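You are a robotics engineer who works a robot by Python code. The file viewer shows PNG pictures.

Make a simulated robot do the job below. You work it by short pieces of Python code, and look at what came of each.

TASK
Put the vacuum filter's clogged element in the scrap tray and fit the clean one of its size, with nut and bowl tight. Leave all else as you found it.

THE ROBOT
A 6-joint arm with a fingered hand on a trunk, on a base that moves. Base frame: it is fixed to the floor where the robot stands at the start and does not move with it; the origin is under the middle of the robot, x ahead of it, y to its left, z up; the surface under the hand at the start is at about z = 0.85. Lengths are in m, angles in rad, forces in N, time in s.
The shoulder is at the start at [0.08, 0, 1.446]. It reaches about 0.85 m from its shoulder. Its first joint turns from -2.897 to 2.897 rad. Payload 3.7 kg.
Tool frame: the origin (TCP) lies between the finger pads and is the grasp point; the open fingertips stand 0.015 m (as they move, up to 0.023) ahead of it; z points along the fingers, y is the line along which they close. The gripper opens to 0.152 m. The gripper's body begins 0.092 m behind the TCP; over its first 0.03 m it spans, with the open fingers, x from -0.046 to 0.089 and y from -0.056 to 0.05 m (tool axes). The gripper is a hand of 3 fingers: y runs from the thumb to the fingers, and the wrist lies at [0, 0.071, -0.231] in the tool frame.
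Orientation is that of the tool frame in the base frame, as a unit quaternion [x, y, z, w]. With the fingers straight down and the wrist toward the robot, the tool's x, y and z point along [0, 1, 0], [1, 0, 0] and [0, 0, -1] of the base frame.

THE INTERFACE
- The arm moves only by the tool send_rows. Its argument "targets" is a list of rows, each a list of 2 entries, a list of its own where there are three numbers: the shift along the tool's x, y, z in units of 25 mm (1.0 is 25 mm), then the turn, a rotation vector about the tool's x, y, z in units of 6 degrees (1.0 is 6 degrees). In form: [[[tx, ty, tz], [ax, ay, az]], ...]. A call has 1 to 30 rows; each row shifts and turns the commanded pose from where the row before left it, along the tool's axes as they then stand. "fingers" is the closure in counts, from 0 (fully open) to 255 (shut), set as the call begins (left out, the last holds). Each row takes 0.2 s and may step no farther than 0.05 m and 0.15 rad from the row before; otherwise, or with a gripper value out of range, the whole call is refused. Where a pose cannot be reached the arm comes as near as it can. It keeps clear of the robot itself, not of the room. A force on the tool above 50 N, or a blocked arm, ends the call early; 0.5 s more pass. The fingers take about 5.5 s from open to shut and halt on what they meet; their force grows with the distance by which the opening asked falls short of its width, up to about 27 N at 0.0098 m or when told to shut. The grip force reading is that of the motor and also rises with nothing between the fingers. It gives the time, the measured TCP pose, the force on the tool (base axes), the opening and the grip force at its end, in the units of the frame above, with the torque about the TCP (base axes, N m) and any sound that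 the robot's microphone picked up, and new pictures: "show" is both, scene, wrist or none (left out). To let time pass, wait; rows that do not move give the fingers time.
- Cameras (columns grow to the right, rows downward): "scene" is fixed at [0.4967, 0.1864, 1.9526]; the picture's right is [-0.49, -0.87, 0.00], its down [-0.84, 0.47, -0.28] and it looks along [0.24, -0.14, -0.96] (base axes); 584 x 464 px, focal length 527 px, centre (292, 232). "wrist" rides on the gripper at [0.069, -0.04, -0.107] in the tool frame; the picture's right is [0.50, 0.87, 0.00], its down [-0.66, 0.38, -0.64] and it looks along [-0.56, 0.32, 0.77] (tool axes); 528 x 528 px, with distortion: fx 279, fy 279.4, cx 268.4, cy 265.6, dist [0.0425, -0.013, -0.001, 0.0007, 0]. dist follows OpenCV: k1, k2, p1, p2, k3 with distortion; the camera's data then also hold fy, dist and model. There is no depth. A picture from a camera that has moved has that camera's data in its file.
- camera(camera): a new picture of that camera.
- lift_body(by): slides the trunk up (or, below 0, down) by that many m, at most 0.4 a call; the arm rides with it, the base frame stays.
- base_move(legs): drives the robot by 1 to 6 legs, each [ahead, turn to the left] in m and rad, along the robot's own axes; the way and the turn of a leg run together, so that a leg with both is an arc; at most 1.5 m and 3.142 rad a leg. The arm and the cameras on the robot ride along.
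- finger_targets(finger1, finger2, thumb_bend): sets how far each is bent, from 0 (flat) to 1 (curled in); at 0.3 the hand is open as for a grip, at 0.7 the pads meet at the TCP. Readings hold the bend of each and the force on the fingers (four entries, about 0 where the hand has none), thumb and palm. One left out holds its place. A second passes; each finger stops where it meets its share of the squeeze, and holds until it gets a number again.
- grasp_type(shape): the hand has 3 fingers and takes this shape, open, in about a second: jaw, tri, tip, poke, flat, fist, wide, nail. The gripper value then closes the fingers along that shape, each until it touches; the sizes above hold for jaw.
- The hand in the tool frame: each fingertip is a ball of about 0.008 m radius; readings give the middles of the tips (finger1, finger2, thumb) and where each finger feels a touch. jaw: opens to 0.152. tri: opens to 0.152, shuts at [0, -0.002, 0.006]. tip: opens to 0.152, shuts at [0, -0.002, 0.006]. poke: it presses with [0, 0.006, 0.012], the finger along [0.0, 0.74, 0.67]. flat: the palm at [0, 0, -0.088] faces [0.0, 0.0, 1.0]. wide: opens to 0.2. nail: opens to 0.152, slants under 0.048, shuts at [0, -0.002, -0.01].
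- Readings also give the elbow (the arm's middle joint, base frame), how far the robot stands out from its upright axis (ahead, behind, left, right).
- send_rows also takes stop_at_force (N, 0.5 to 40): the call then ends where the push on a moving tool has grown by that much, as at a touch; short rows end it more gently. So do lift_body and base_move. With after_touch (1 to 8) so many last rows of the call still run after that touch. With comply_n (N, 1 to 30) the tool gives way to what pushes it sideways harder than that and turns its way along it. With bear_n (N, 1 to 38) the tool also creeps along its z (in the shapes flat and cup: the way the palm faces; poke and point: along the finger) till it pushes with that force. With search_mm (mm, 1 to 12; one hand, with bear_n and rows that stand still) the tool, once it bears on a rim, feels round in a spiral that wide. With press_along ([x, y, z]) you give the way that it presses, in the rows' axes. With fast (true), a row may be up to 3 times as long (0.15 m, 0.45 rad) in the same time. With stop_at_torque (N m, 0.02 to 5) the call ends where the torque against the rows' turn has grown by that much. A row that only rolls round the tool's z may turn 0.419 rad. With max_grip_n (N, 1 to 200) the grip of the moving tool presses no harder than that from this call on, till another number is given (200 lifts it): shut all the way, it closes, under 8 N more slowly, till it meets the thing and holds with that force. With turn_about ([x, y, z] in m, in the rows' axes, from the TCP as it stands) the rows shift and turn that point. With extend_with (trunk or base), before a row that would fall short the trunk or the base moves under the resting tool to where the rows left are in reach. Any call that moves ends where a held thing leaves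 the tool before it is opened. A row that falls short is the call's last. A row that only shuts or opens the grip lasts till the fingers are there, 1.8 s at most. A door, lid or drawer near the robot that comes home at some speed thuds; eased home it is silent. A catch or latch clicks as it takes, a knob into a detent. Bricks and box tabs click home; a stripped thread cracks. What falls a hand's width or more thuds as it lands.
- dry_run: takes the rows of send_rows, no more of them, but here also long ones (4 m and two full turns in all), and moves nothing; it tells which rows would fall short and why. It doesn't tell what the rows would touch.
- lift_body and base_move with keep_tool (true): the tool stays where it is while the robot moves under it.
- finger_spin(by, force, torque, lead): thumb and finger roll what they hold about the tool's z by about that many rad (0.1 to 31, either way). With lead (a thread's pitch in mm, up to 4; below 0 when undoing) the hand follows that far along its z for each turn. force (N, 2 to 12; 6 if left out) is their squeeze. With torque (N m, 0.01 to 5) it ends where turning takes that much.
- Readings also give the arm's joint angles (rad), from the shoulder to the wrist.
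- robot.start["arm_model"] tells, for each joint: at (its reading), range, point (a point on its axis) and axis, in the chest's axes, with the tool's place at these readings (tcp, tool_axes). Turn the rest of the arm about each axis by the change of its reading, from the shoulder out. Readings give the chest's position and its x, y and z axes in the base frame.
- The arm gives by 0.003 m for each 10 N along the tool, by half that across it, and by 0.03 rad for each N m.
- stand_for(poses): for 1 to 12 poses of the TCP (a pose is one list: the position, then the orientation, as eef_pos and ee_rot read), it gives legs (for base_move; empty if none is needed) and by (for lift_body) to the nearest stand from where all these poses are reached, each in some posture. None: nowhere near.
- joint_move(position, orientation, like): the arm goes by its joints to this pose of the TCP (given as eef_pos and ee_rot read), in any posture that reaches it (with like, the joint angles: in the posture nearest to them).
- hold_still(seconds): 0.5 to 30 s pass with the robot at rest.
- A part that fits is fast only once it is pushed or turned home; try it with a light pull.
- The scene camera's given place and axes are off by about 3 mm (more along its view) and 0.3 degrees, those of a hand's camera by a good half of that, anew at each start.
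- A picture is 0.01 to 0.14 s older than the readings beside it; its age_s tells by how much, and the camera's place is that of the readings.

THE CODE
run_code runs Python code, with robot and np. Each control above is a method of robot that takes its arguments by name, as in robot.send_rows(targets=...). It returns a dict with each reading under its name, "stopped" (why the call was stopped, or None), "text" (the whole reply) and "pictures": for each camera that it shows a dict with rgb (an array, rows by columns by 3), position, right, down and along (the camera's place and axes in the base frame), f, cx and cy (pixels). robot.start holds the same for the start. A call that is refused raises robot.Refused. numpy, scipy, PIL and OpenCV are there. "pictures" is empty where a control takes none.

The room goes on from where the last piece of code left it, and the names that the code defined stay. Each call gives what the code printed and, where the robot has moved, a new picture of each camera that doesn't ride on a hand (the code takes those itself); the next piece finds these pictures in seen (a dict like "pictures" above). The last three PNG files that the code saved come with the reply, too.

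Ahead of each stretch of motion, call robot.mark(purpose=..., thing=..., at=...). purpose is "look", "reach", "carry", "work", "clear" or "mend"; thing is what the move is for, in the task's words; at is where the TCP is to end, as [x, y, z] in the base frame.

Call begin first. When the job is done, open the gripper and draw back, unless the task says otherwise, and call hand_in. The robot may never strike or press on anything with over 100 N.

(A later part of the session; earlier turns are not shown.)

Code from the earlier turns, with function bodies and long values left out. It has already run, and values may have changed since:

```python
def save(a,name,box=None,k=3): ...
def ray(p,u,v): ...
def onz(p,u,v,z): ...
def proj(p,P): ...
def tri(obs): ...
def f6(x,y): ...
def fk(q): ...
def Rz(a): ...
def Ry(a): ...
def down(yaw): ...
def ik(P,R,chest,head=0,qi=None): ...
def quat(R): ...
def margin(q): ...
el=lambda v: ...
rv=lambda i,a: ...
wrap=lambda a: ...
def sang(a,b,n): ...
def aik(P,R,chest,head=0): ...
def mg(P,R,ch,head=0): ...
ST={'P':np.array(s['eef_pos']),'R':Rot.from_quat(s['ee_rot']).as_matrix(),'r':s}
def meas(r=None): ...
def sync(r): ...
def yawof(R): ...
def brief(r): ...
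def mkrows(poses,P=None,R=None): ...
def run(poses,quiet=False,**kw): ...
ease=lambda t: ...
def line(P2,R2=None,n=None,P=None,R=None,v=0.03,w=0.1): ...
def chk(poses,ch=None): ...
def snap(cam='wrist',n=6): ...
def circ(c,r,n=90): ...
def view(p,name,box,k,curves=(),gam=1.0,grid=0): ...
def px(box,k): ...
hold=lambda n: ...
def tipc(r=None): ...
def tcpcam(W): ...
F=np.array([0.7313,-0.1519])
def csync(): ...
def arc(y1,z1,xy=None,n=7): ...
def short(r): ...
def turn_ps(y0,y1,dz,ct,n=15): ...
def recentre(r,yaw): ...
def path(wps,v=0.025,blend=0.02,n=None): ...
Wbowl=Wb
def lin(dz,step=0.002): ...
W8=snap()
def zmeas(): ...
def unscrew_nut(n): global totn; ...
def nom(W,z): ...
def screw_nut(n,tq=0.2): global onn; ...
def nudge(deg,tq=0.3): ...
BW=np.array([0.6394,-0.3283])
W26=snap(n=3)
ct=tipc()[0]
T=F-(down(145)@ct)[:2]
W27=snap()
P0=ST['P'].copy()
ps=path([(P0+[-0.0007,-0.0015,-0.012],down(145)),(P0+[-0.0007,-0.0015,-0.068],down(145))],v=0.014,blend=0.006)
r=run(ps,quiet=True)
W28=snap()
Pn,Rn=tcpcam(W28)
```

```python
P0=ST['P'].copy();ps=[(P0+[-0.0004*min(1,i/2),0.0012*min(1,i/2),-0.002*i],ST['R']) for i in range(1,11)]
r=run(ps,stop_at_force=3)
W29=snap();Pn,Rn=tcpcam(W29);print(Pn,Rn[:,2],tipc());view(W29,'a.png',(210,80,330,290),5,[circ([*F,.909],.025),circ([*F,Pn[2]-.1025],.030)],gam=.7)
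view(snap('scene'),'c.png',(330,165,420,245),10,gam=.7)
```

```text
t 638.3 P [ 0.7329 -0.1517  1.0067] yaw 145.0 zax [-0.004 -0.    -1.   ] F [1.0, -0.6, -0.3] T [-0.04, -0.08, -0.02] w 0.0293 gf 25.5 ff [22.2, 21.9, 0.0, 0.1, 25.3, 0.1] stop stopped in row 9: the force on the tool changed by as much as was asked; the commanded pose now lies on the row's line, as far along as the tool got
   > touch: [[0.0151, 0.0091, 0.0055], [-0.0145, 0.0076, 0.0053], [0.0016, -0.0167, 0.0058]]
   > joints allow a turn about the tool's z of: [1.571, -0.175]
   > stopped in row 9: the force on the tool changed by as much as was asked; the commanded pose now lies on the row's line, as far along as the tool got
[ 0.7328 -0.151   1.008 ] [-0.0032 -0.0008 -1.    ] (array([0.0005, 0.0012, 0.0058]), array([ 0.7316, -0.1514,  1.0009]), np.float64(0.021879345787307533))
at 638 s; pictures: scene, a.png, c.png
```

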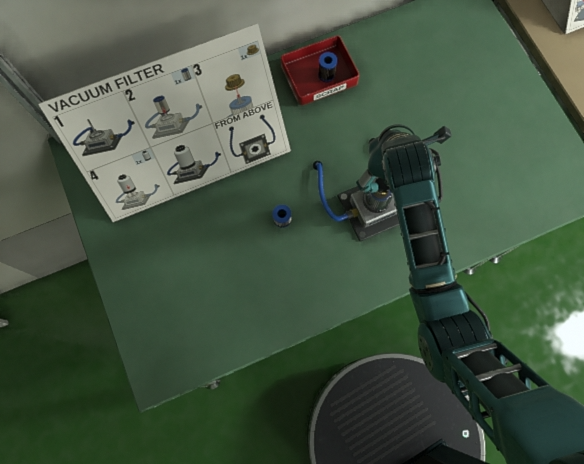

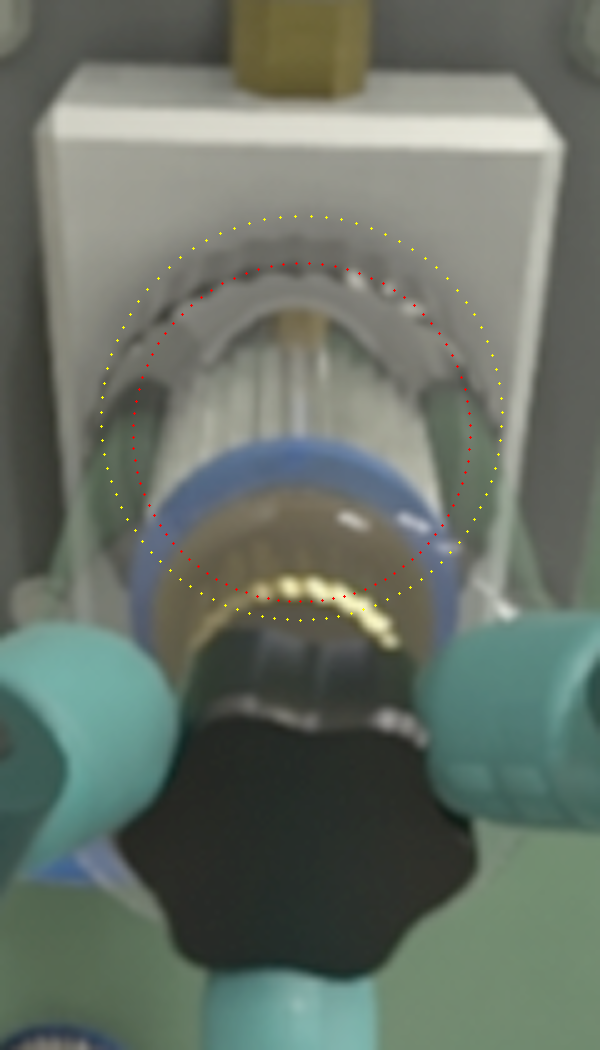

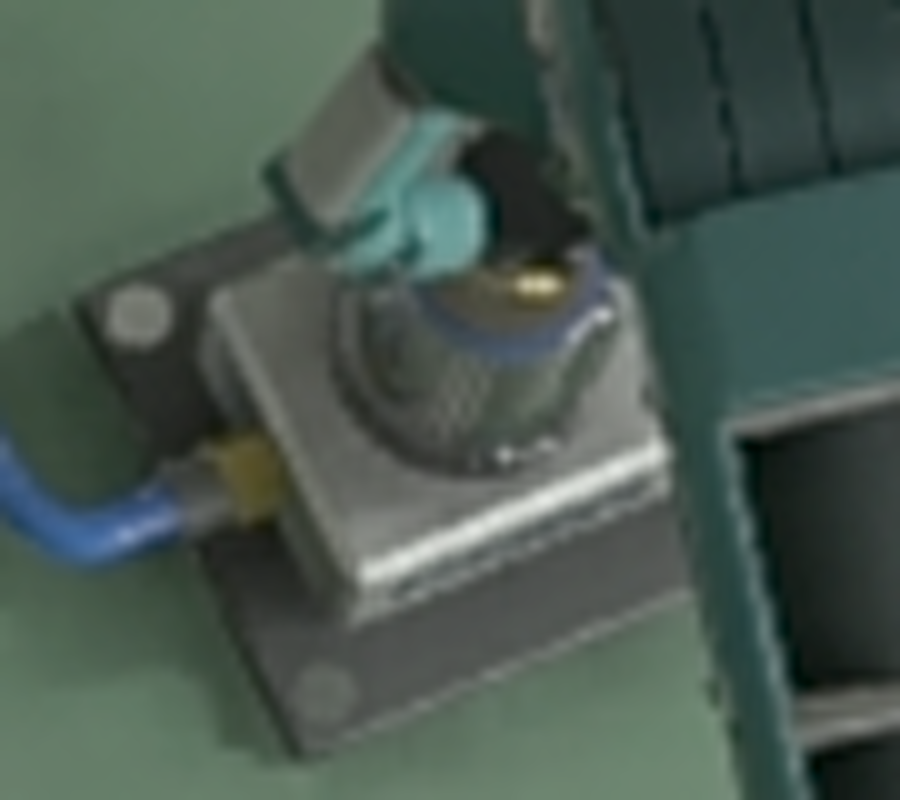

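```python
robot.mark(purpose='work',thing='filter bowl (screw on)',at=[*F,1.002])
ct=recentre(r,145);ST['P'][2]=1.0073
print(robot.dry_run(targets=mkrows(line([*F,1.009],down(54))))['text'].split('\n')[0])
ps=turn_ps(145,55,-0.0016,ct*0.7,n=17);r=run(ps+[ps[-1]]*2,quiet=True,stop_at_torque=0.25);short(r);onb=145-yawof(meas(r)[1])
def screw_bowl(n,tq=0.25):
    global onb
    for i in range(n):
        zb=max(1.003,1.0088-0.002*onb/360)
        r=run(hold(1)+arc(150,zb,F,n=18),quiet=True,fingers=182)
        r=run(hold(1),quiet=True,fingers=255,max_grip_n=20);ct=tipc(r)[0]
        ST['P']=ST['P']-0.5*(down(150)@[ct[0],ct[1],0])
        zm=zmeas();ST['P'][2]+=0.4*(zm-zb);print('   z',round(zm,4),round(zb,4),round(tipc()[2],4),r.get('touch'))
        if tipc()[2]>0.0255: break
        ps=turn_ps(150,54,-0.0013,ct*0.7,n=18);r=run(ps+[ps[-1]]*2,quiet=True,stop_at_torque=tq);short(r);onb+=150-yawof(meas(r)[1])
        if r['stopped'] or r['ft_torque'][2]>0.15: break
    print(onb,r.get('touch'))
if not r['stopped']: screw_bowl(4)
cv=[circ([*F,z],.0175) for z in (1.002,1.008)]
Wb=snap(n=3);print(tcpcam(Wb)[0]);view(Wb,'b.png',(210,150,330,290),7,cv,gam=.6)
```

```text
every row is in reach
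t 642.6 P [0.7315, -0.1519, 1.0072] yaw 55.2 F [2.36, 2.45, 1.24] T [0.01, 0.03, 0.03] w 0.0293 ff [24.  23.  23.7] c [0.0005 0.0012 0.0058] None []
   z 1.0081 1.0083 0.0225 [[0.0143, 0.0078, 0.0067], [-0.0153, 0.0084, 0.0059], [0.0, -0.0168, 0.0059]]
t 653.4 P [0.7316, -0.1506, 1.0066] yaw 54.0 F [1.79, 2.59, 0.46] T [0.01, 0.02, 0.03] w 0.0294 ff [19.3 19.3 19.2] c [-0.0008  0.      0.0059] None []
   z 1.007 1.0078 0.0224 [[0.014, 0.0084, 0.0052], [-0.0146, 0.0095, 0.0063], [0.0003, -0.0185, 0.0062]]
t 664.1 P [0.7315, -0.1499, 1.0071] yaw 53.9 F [2.87, 1.17, 0.8] T [0.0, 0.0, 0.04] w 0.0304 ff [17.7 18.7 18. ] c [-0.0008 -0.0008  0.0054] None []
   z 1.0071 1.0072 0.0232 [[0.0138, 0.007, 0.0051], [-0.0145, 0.0084, 0.0059], [-0.0008, -0.0185, 0.0066]]
t 675.1 P [0.7313, -0.1487, 1.0063] yaw 54.3 F [1.56, -1.18, 0.46] T [-0.03, 0.03, 0.05] w 0.0311 ff [15.  16.4 17.1] c [-0.0016 -0.0003  0.0056] None []
   z 1.0074 1.0067 0.0221 [[0.015, 0.0077, 0.0063], [-0.0142, 0.009, 0.0053], [-0.0011, -0.0179, 0.0059]]
t 686.2 P [0.7321, -0.1504, 1.0058] yaw 54.1 F [2.07, -0.65, 0.38] T [-0.03, 0.05, 0.03] w 0.0302 ff [18.5 16.8 19. ] c [ 0.0001 -0.0007  0.0053] None []
473.5513620840437 [[0.015, 0.0076, 0.0064], [-0.0141, 0.0095, 0.0058], [-0.0006, -0.018, 0.0058]]
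[ 0.7313 -0.1517  1.0058]
at 686 s; pictures: scene, b.png
```

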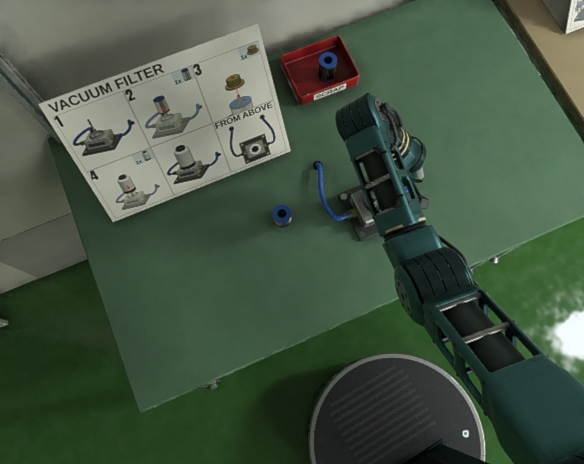

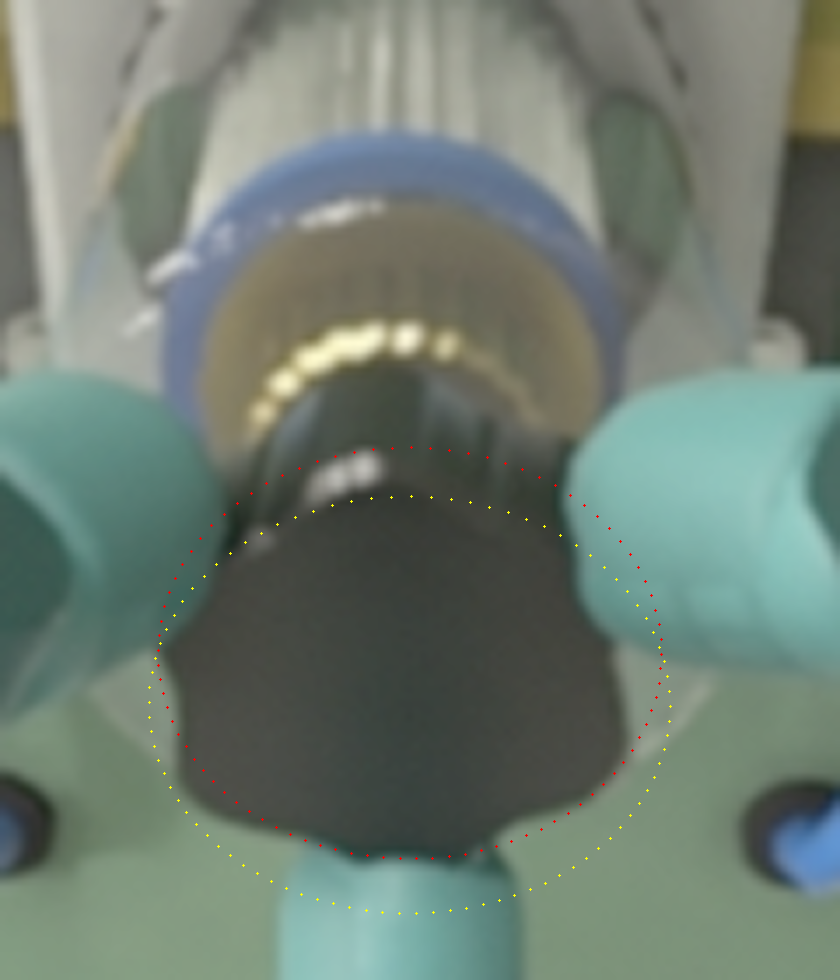

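```python
def screw_bowl(n,tq=0.2):
    global onb
    for i in range(n):
        zb=max(1.0025,1.008-0.002*onb/360)
        r=run(hold(1)+arc(150,zb,F,n=18),quiet=True,fingers=184)
        r=run(hold(1),quiet=True,fingers=255,max_grip_n=(20 if onb<900 else 27));ct=tipc(r)[0]
        ST['P']=ST['P']-0.5*(down(150)@[ct[0],ct[1],0])
        zm=zmeas();ST['P'][2]+=0.4*(zm-zb);print('   z',round(zm,4),round(zb,4),round(tipc()[2],4),r.get('touch'))
        if tipc()[2]>0.0255: break
        ps=turn_ps(150,54,-0.0013,ct*0.7,n=18);r=run(ps+[ps[-1]]*2,quiet=True,stop_at_torque=tq);short(r);onb+=150-yawof(meas(r)[1])
        if r['stopped'] or r['ft_torque'][2]>0.15: break
    print(onb,r.get('touch'))
screw_bowl(9)
Wb=snap(n=3);print(tcpcam(Wb)[0]);view(Wb,'b.png',(210,150,330,290),7,cv,gam=.6)
```

```text
z 1.0061 1.0054 0.0228 [[0.0152, 0.0094, 0.0057], [-0.0149, 0.0099, 0.005], [-0.0001, -0.0179, 0.0065]]
t 697.1 P [0.7311, -0.1518, 1.0044] yaw 54.3 F [-1.77, 0.95, -0.1] T [-0.03, 0.09, -0.01] w 0.0301 ff [20.6 17.4 21. ] c [0.0011 0.0002 0.0057] None []
   z 1.0043 1.0048 0.0219 [[0.0149, 0.0091, 0.0057], [-0.0144, 0.008, 0.0056], [0.0011, -0.0168, 0.0062]]
t 707.3 P [0.7312, -0.1515, 1.0033] yaw 54.1 F [-2.31, 1.25, 1.87] T [-0.03, 0.07, 0.02] w 0.0302 ff [18.6 17.8 20.4] c [ 0.0006 -0.0007  0.0057] None []
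   z 1.0036 1.0043 0.0226 [[0.014, 0.0088, 0.0052], [-0.0152, 0.0081, 0.0042], [0.0011, -0.0174, 0.0053]]
t 718.7 P [0.7318, -0.1508, 1.0025] yaw 54.4 F [-2.28, -1.19, -0.09] T [-0.03, 0.02, 0.0] w 0.033 ff [15.8 15.7 18.8] c [-0.0005  0.0002  0.0049] None []
   z 1.0042 1.0038 0.0223 [[0.0157, 0.0089, 0.0069], [-0.0146, 0.0077, 0.0053], [-0.0001, -0.0152, 0.006]]
t 729.2 P [0.7318, -0.1521, 1.0049] yaw 54.0 F [-1.4, -2.21, -0.19] T [-0.04, 0.01, 0.02] w 0.0286 ff [18.1 16.6 19.8] c [0.0008 0.0012 0.0055] None []
   z 1.004 1.0032 0.023 [[0.0161, 0.0089, 0.0049], [-0.0144, 0.0079, 0.005], [0.0002, -0.0168, 0.0051]]
t 739.9 P [0.7325, -0.1517, 1.002] yaw 54.5 F [-0.12, -0.28, 2.67] T [-0.02, 0.01, 0.05] w 0.0321 ff [17.3 16.8 18.2] c [ 0.0015 -0.0001  0.0051] None []
   z 1.0019 1.0027 0.0219 [[0.0148, 0.0068, 0.0065], [-0.0148, 0.0101, 0.0061], [-0.0009, -0.0174, 0.0061]]
t 750.1 P [0.7309, -0.152, 1.001] yaw 53.9 F [-1.56, 1.47, 2.27] T [-0.05, 0.05, 0.03] w 0.029 ff [25.7 23.9 27.8] c [-0.0005 -0.      0.0061] None []
   z 1.0023 1.0025 0.0226 [[0.0149, 0.01, 0.0052], [-0.0169, 0.0101, 0.0054], [-0.0011, -0.0163, 0.0057]]
t 758.7 P [0.7312, -0.1507, 1.0003] yaw 112.6 F [0.3, 0.1, -0.1] T [0.02, 0.0, -0.09] w 0.0325 ff [25.  25.8 22.2] c [-0.0003  0.0014  0.0049] stopped in row 9: the torque grew by the amount asked; the commanded pose is now the measured one []
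1085.8319633799272 [[0.0149, 0.01, 0.0049], [-0.0162, 0.0091, 0.0054], [-0.0014, -0.0164, 0.0053]]
[ 0.7317 -0.1527  1.0033]
at 759 s; pictures: scene, b.png
```

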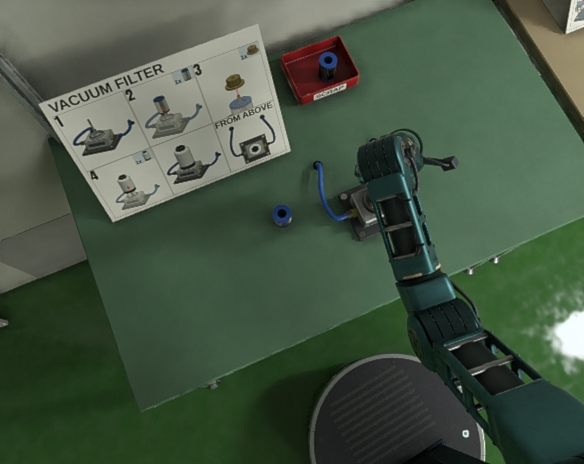

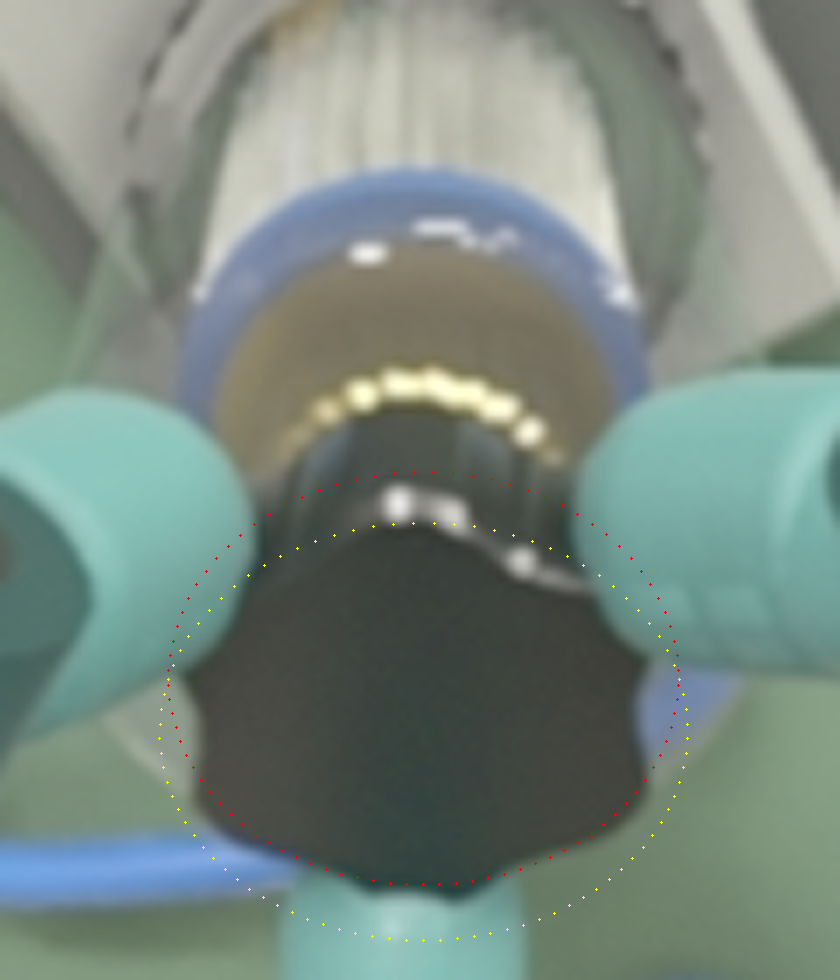

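```python
ct=tipc()[0]
for i in range(8):
    if nudge(3)>0.45: break
Wc=snap(n=3);view(Wc,'b.png',(210,150,330,290),7,cv,gam=.6)
```

```text
760.4 yaw 109.9 tz 0.260 [0.0, -0.8, 0.0] None []
761.2 yaw 107.2 tz 0.312 [0.9, 2.5, 0.1] None []
762.1 yaw 104.0 tz 0.362 [1.1, 3.3, -1.1] None []
763.0 yaw 101.3 tz 0.332 [1.4, 1.9, -0.3] None []
764.0 yaw 98.3 tz 0.480 [-0.3, 1.4, 0.3] None []
at 764 s; pictures: scene, b.png
```

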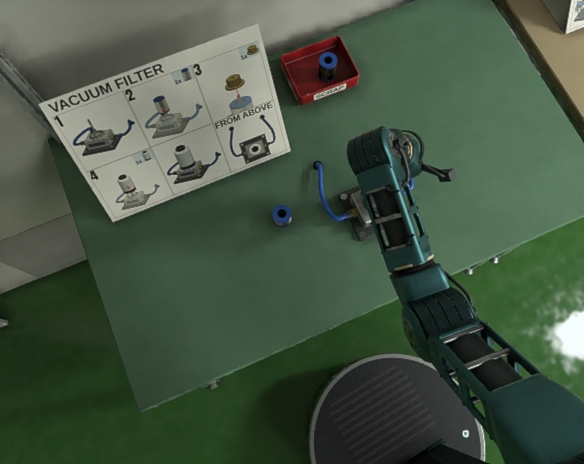

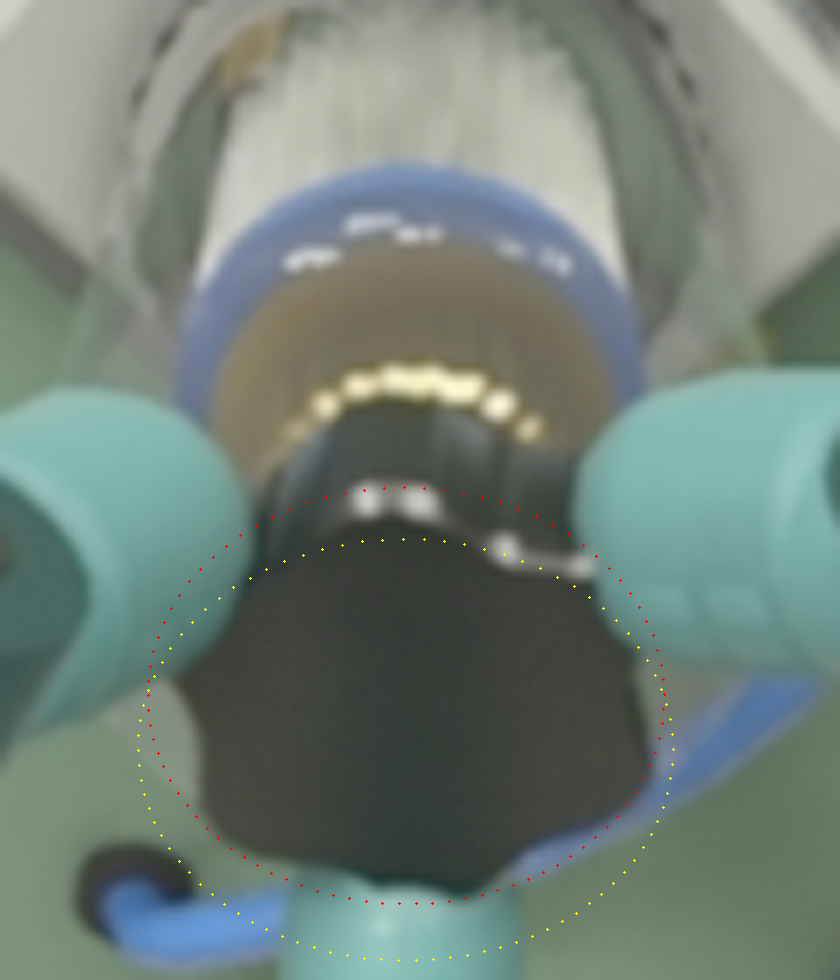

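```python
for i in range(3):
    if nudge(4)>0.6: break
Wc=snap(n=3);view(Wc,'b.png',(210,150,330,290),7,cv,gam=.6);brief(ST['r'])
```

```text
764.9 yaw 94.9 tz 0.771 [0.8, 1.6, 0.9] None []
t 764.9 P [ 0.7308 -0.1503  1.0002] yaw 94.9 zax [-0.002 -0.006 -1.   ] F [0.8, 1.6, 0.9] T [0.0, -0.01, 0.77] w 0.0324 gf 26.7 ff [22.0, 22.9, 0.0, 0.1, 21.5, 0.1] stop None
   > touch: [[0.0156, 0.008, 0.0052], [-0.015, 0.0087, 0.0055], [-0.0002, -0.0159, 0.0051]]
   > joints allow a turn about the tool's z of: [0.873, -1.047]
at 765 s; pictures: scene, b.png
```

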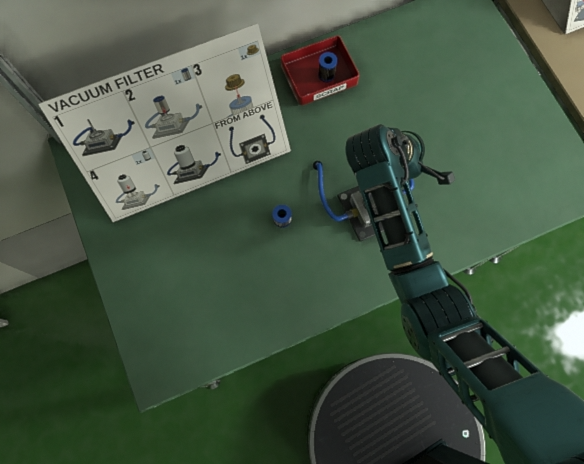

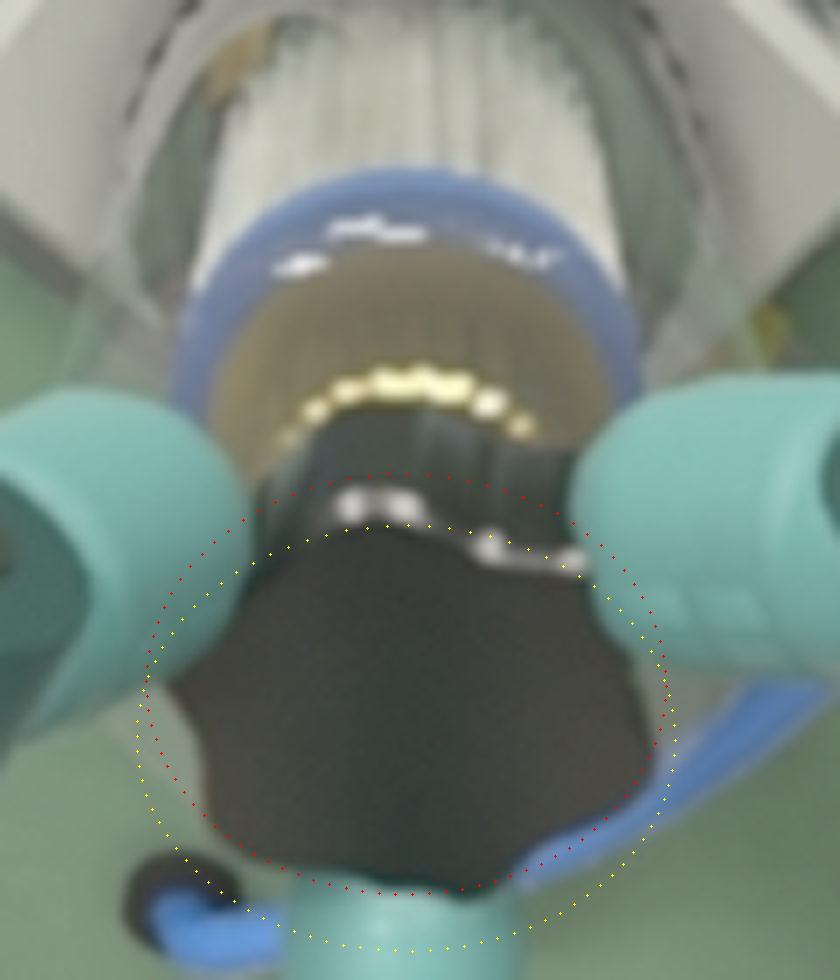

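```python
robot.mark(purpose='clear',thing='filter bowl',at=[0.62,-0.29,1.07])
r=run(hold(1),quiet=True,fingers=165);brief(r)
ps=path([(ST['P']+[0,0,0.055],down(100)),([0.62,-0.29,1.07],down(110))],v=0.025,blend=0.02);chk(ps)
r=run(ps,fingers=0)
W30=snap();S5=snap('scene')
view(W30,'w.png',(0,0,528,528),2)
uv=proj(W30,[*F,.95])[0].astype(int);view(W30,'a.png',(uv[0]-55,uv[1]-70,uv[0]+55,uv[1]+70),7,[circ([*F,1.002],.0175),circ([*F,.9],.0293)],gam=.8)
view(S5,'c.png',(250,20,450,330),4,gam=.8)
```

```text
t 766.4 P [ 0.7307 -0.152   1.0002] yaw 93.6 zax [-0.002 -0.004 -1.   ] F [-0.4, 0.6, -0.8] T [0.04, 0.05, 0.0] w 0.0548 gf 0.1 ff [0.0, 0.1, 0.0, 0.0, 0.0, 0.0] stop None
   > mean force: [-0.01, 0.7, 0.89]
   > joints allow a turn about the tool's z of: [0.873, -1.047]
margins [0.39, 0.37, 0.35, 0.32, 0.3, 0.3, 0.32, 0.33, 0.35, 0.36, 0.37, 0.39, 0.38, 0.35, 0.35]
t 769.8 P [ 0.6167 -0.2888  1.0699] yaw 108.3 zax [-0.004 -0.001 -1.   ] F [-0.7, -0.3, -0.2] T [-0.01, 0.0, -0.01] w 0.1516 gf 0.1 ff [0.0, 0.0, 0.1, 0.1, 0.0, 0.0] stop None
   > joints allow a turn about the tool's z of: [0.873, -0.349]
at 770 s; pictures: scene, w.png, a.png, c.png
```

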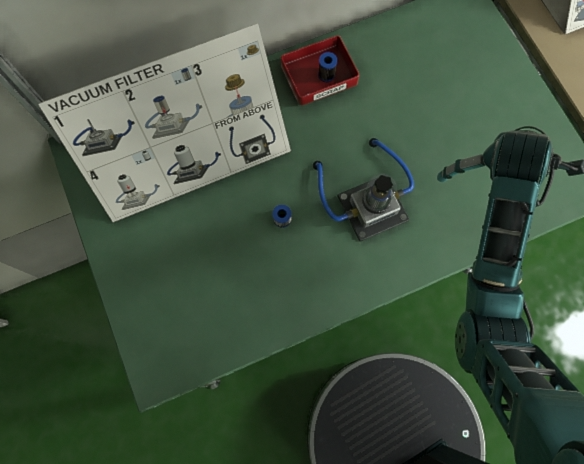

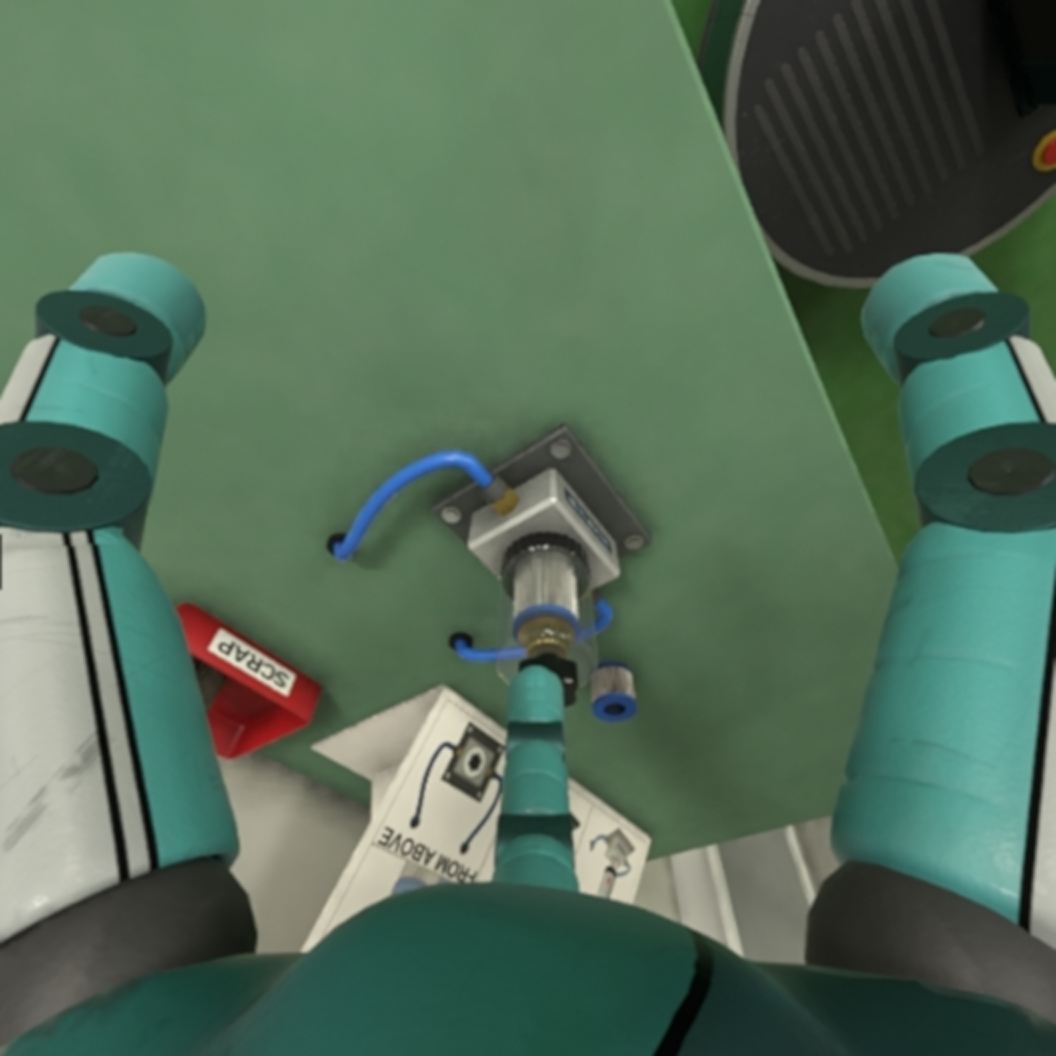

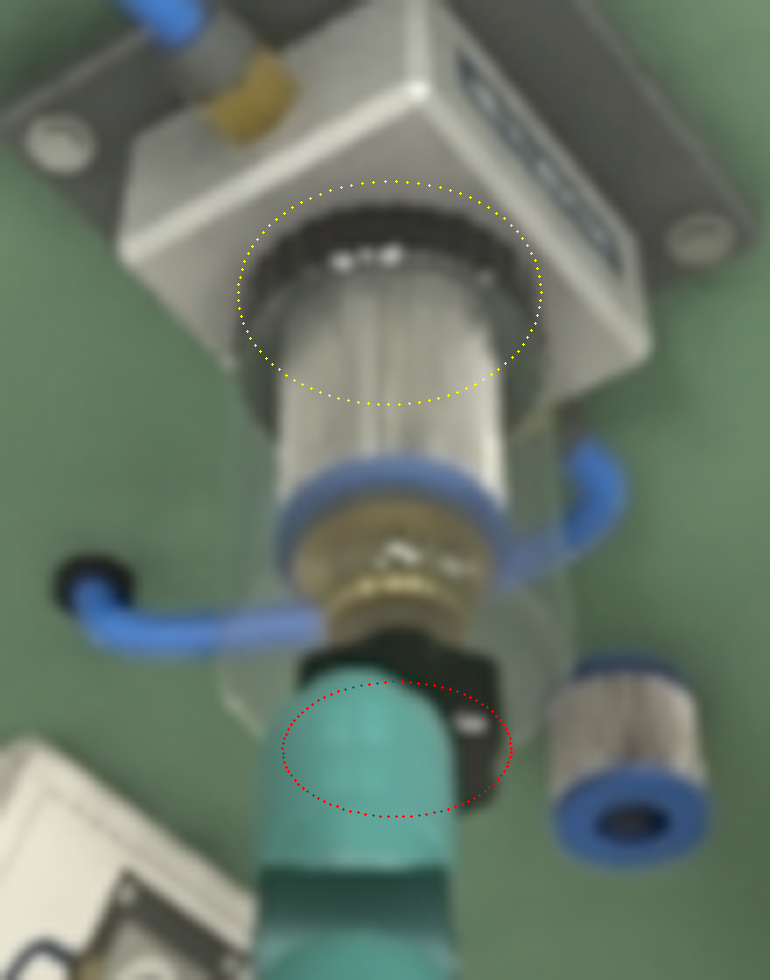

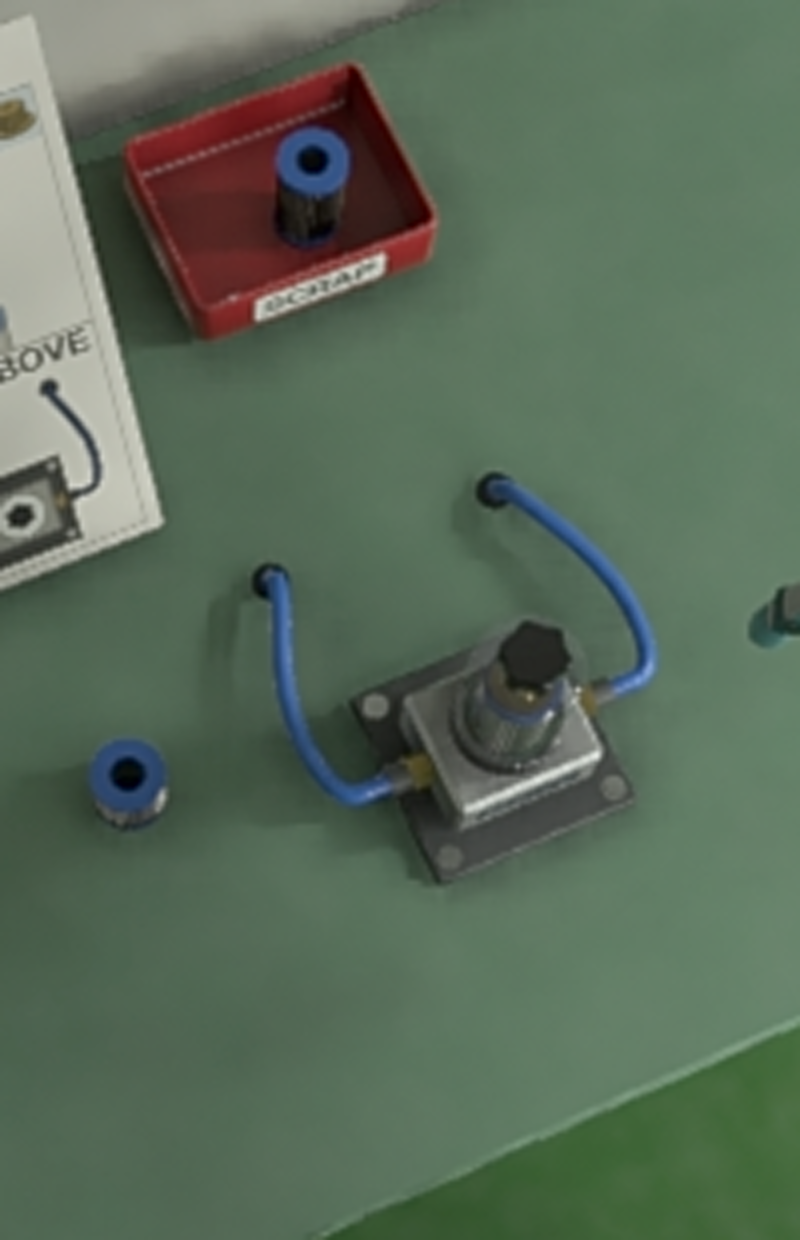

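Request:
hand_in()

```text
Handed in.
```

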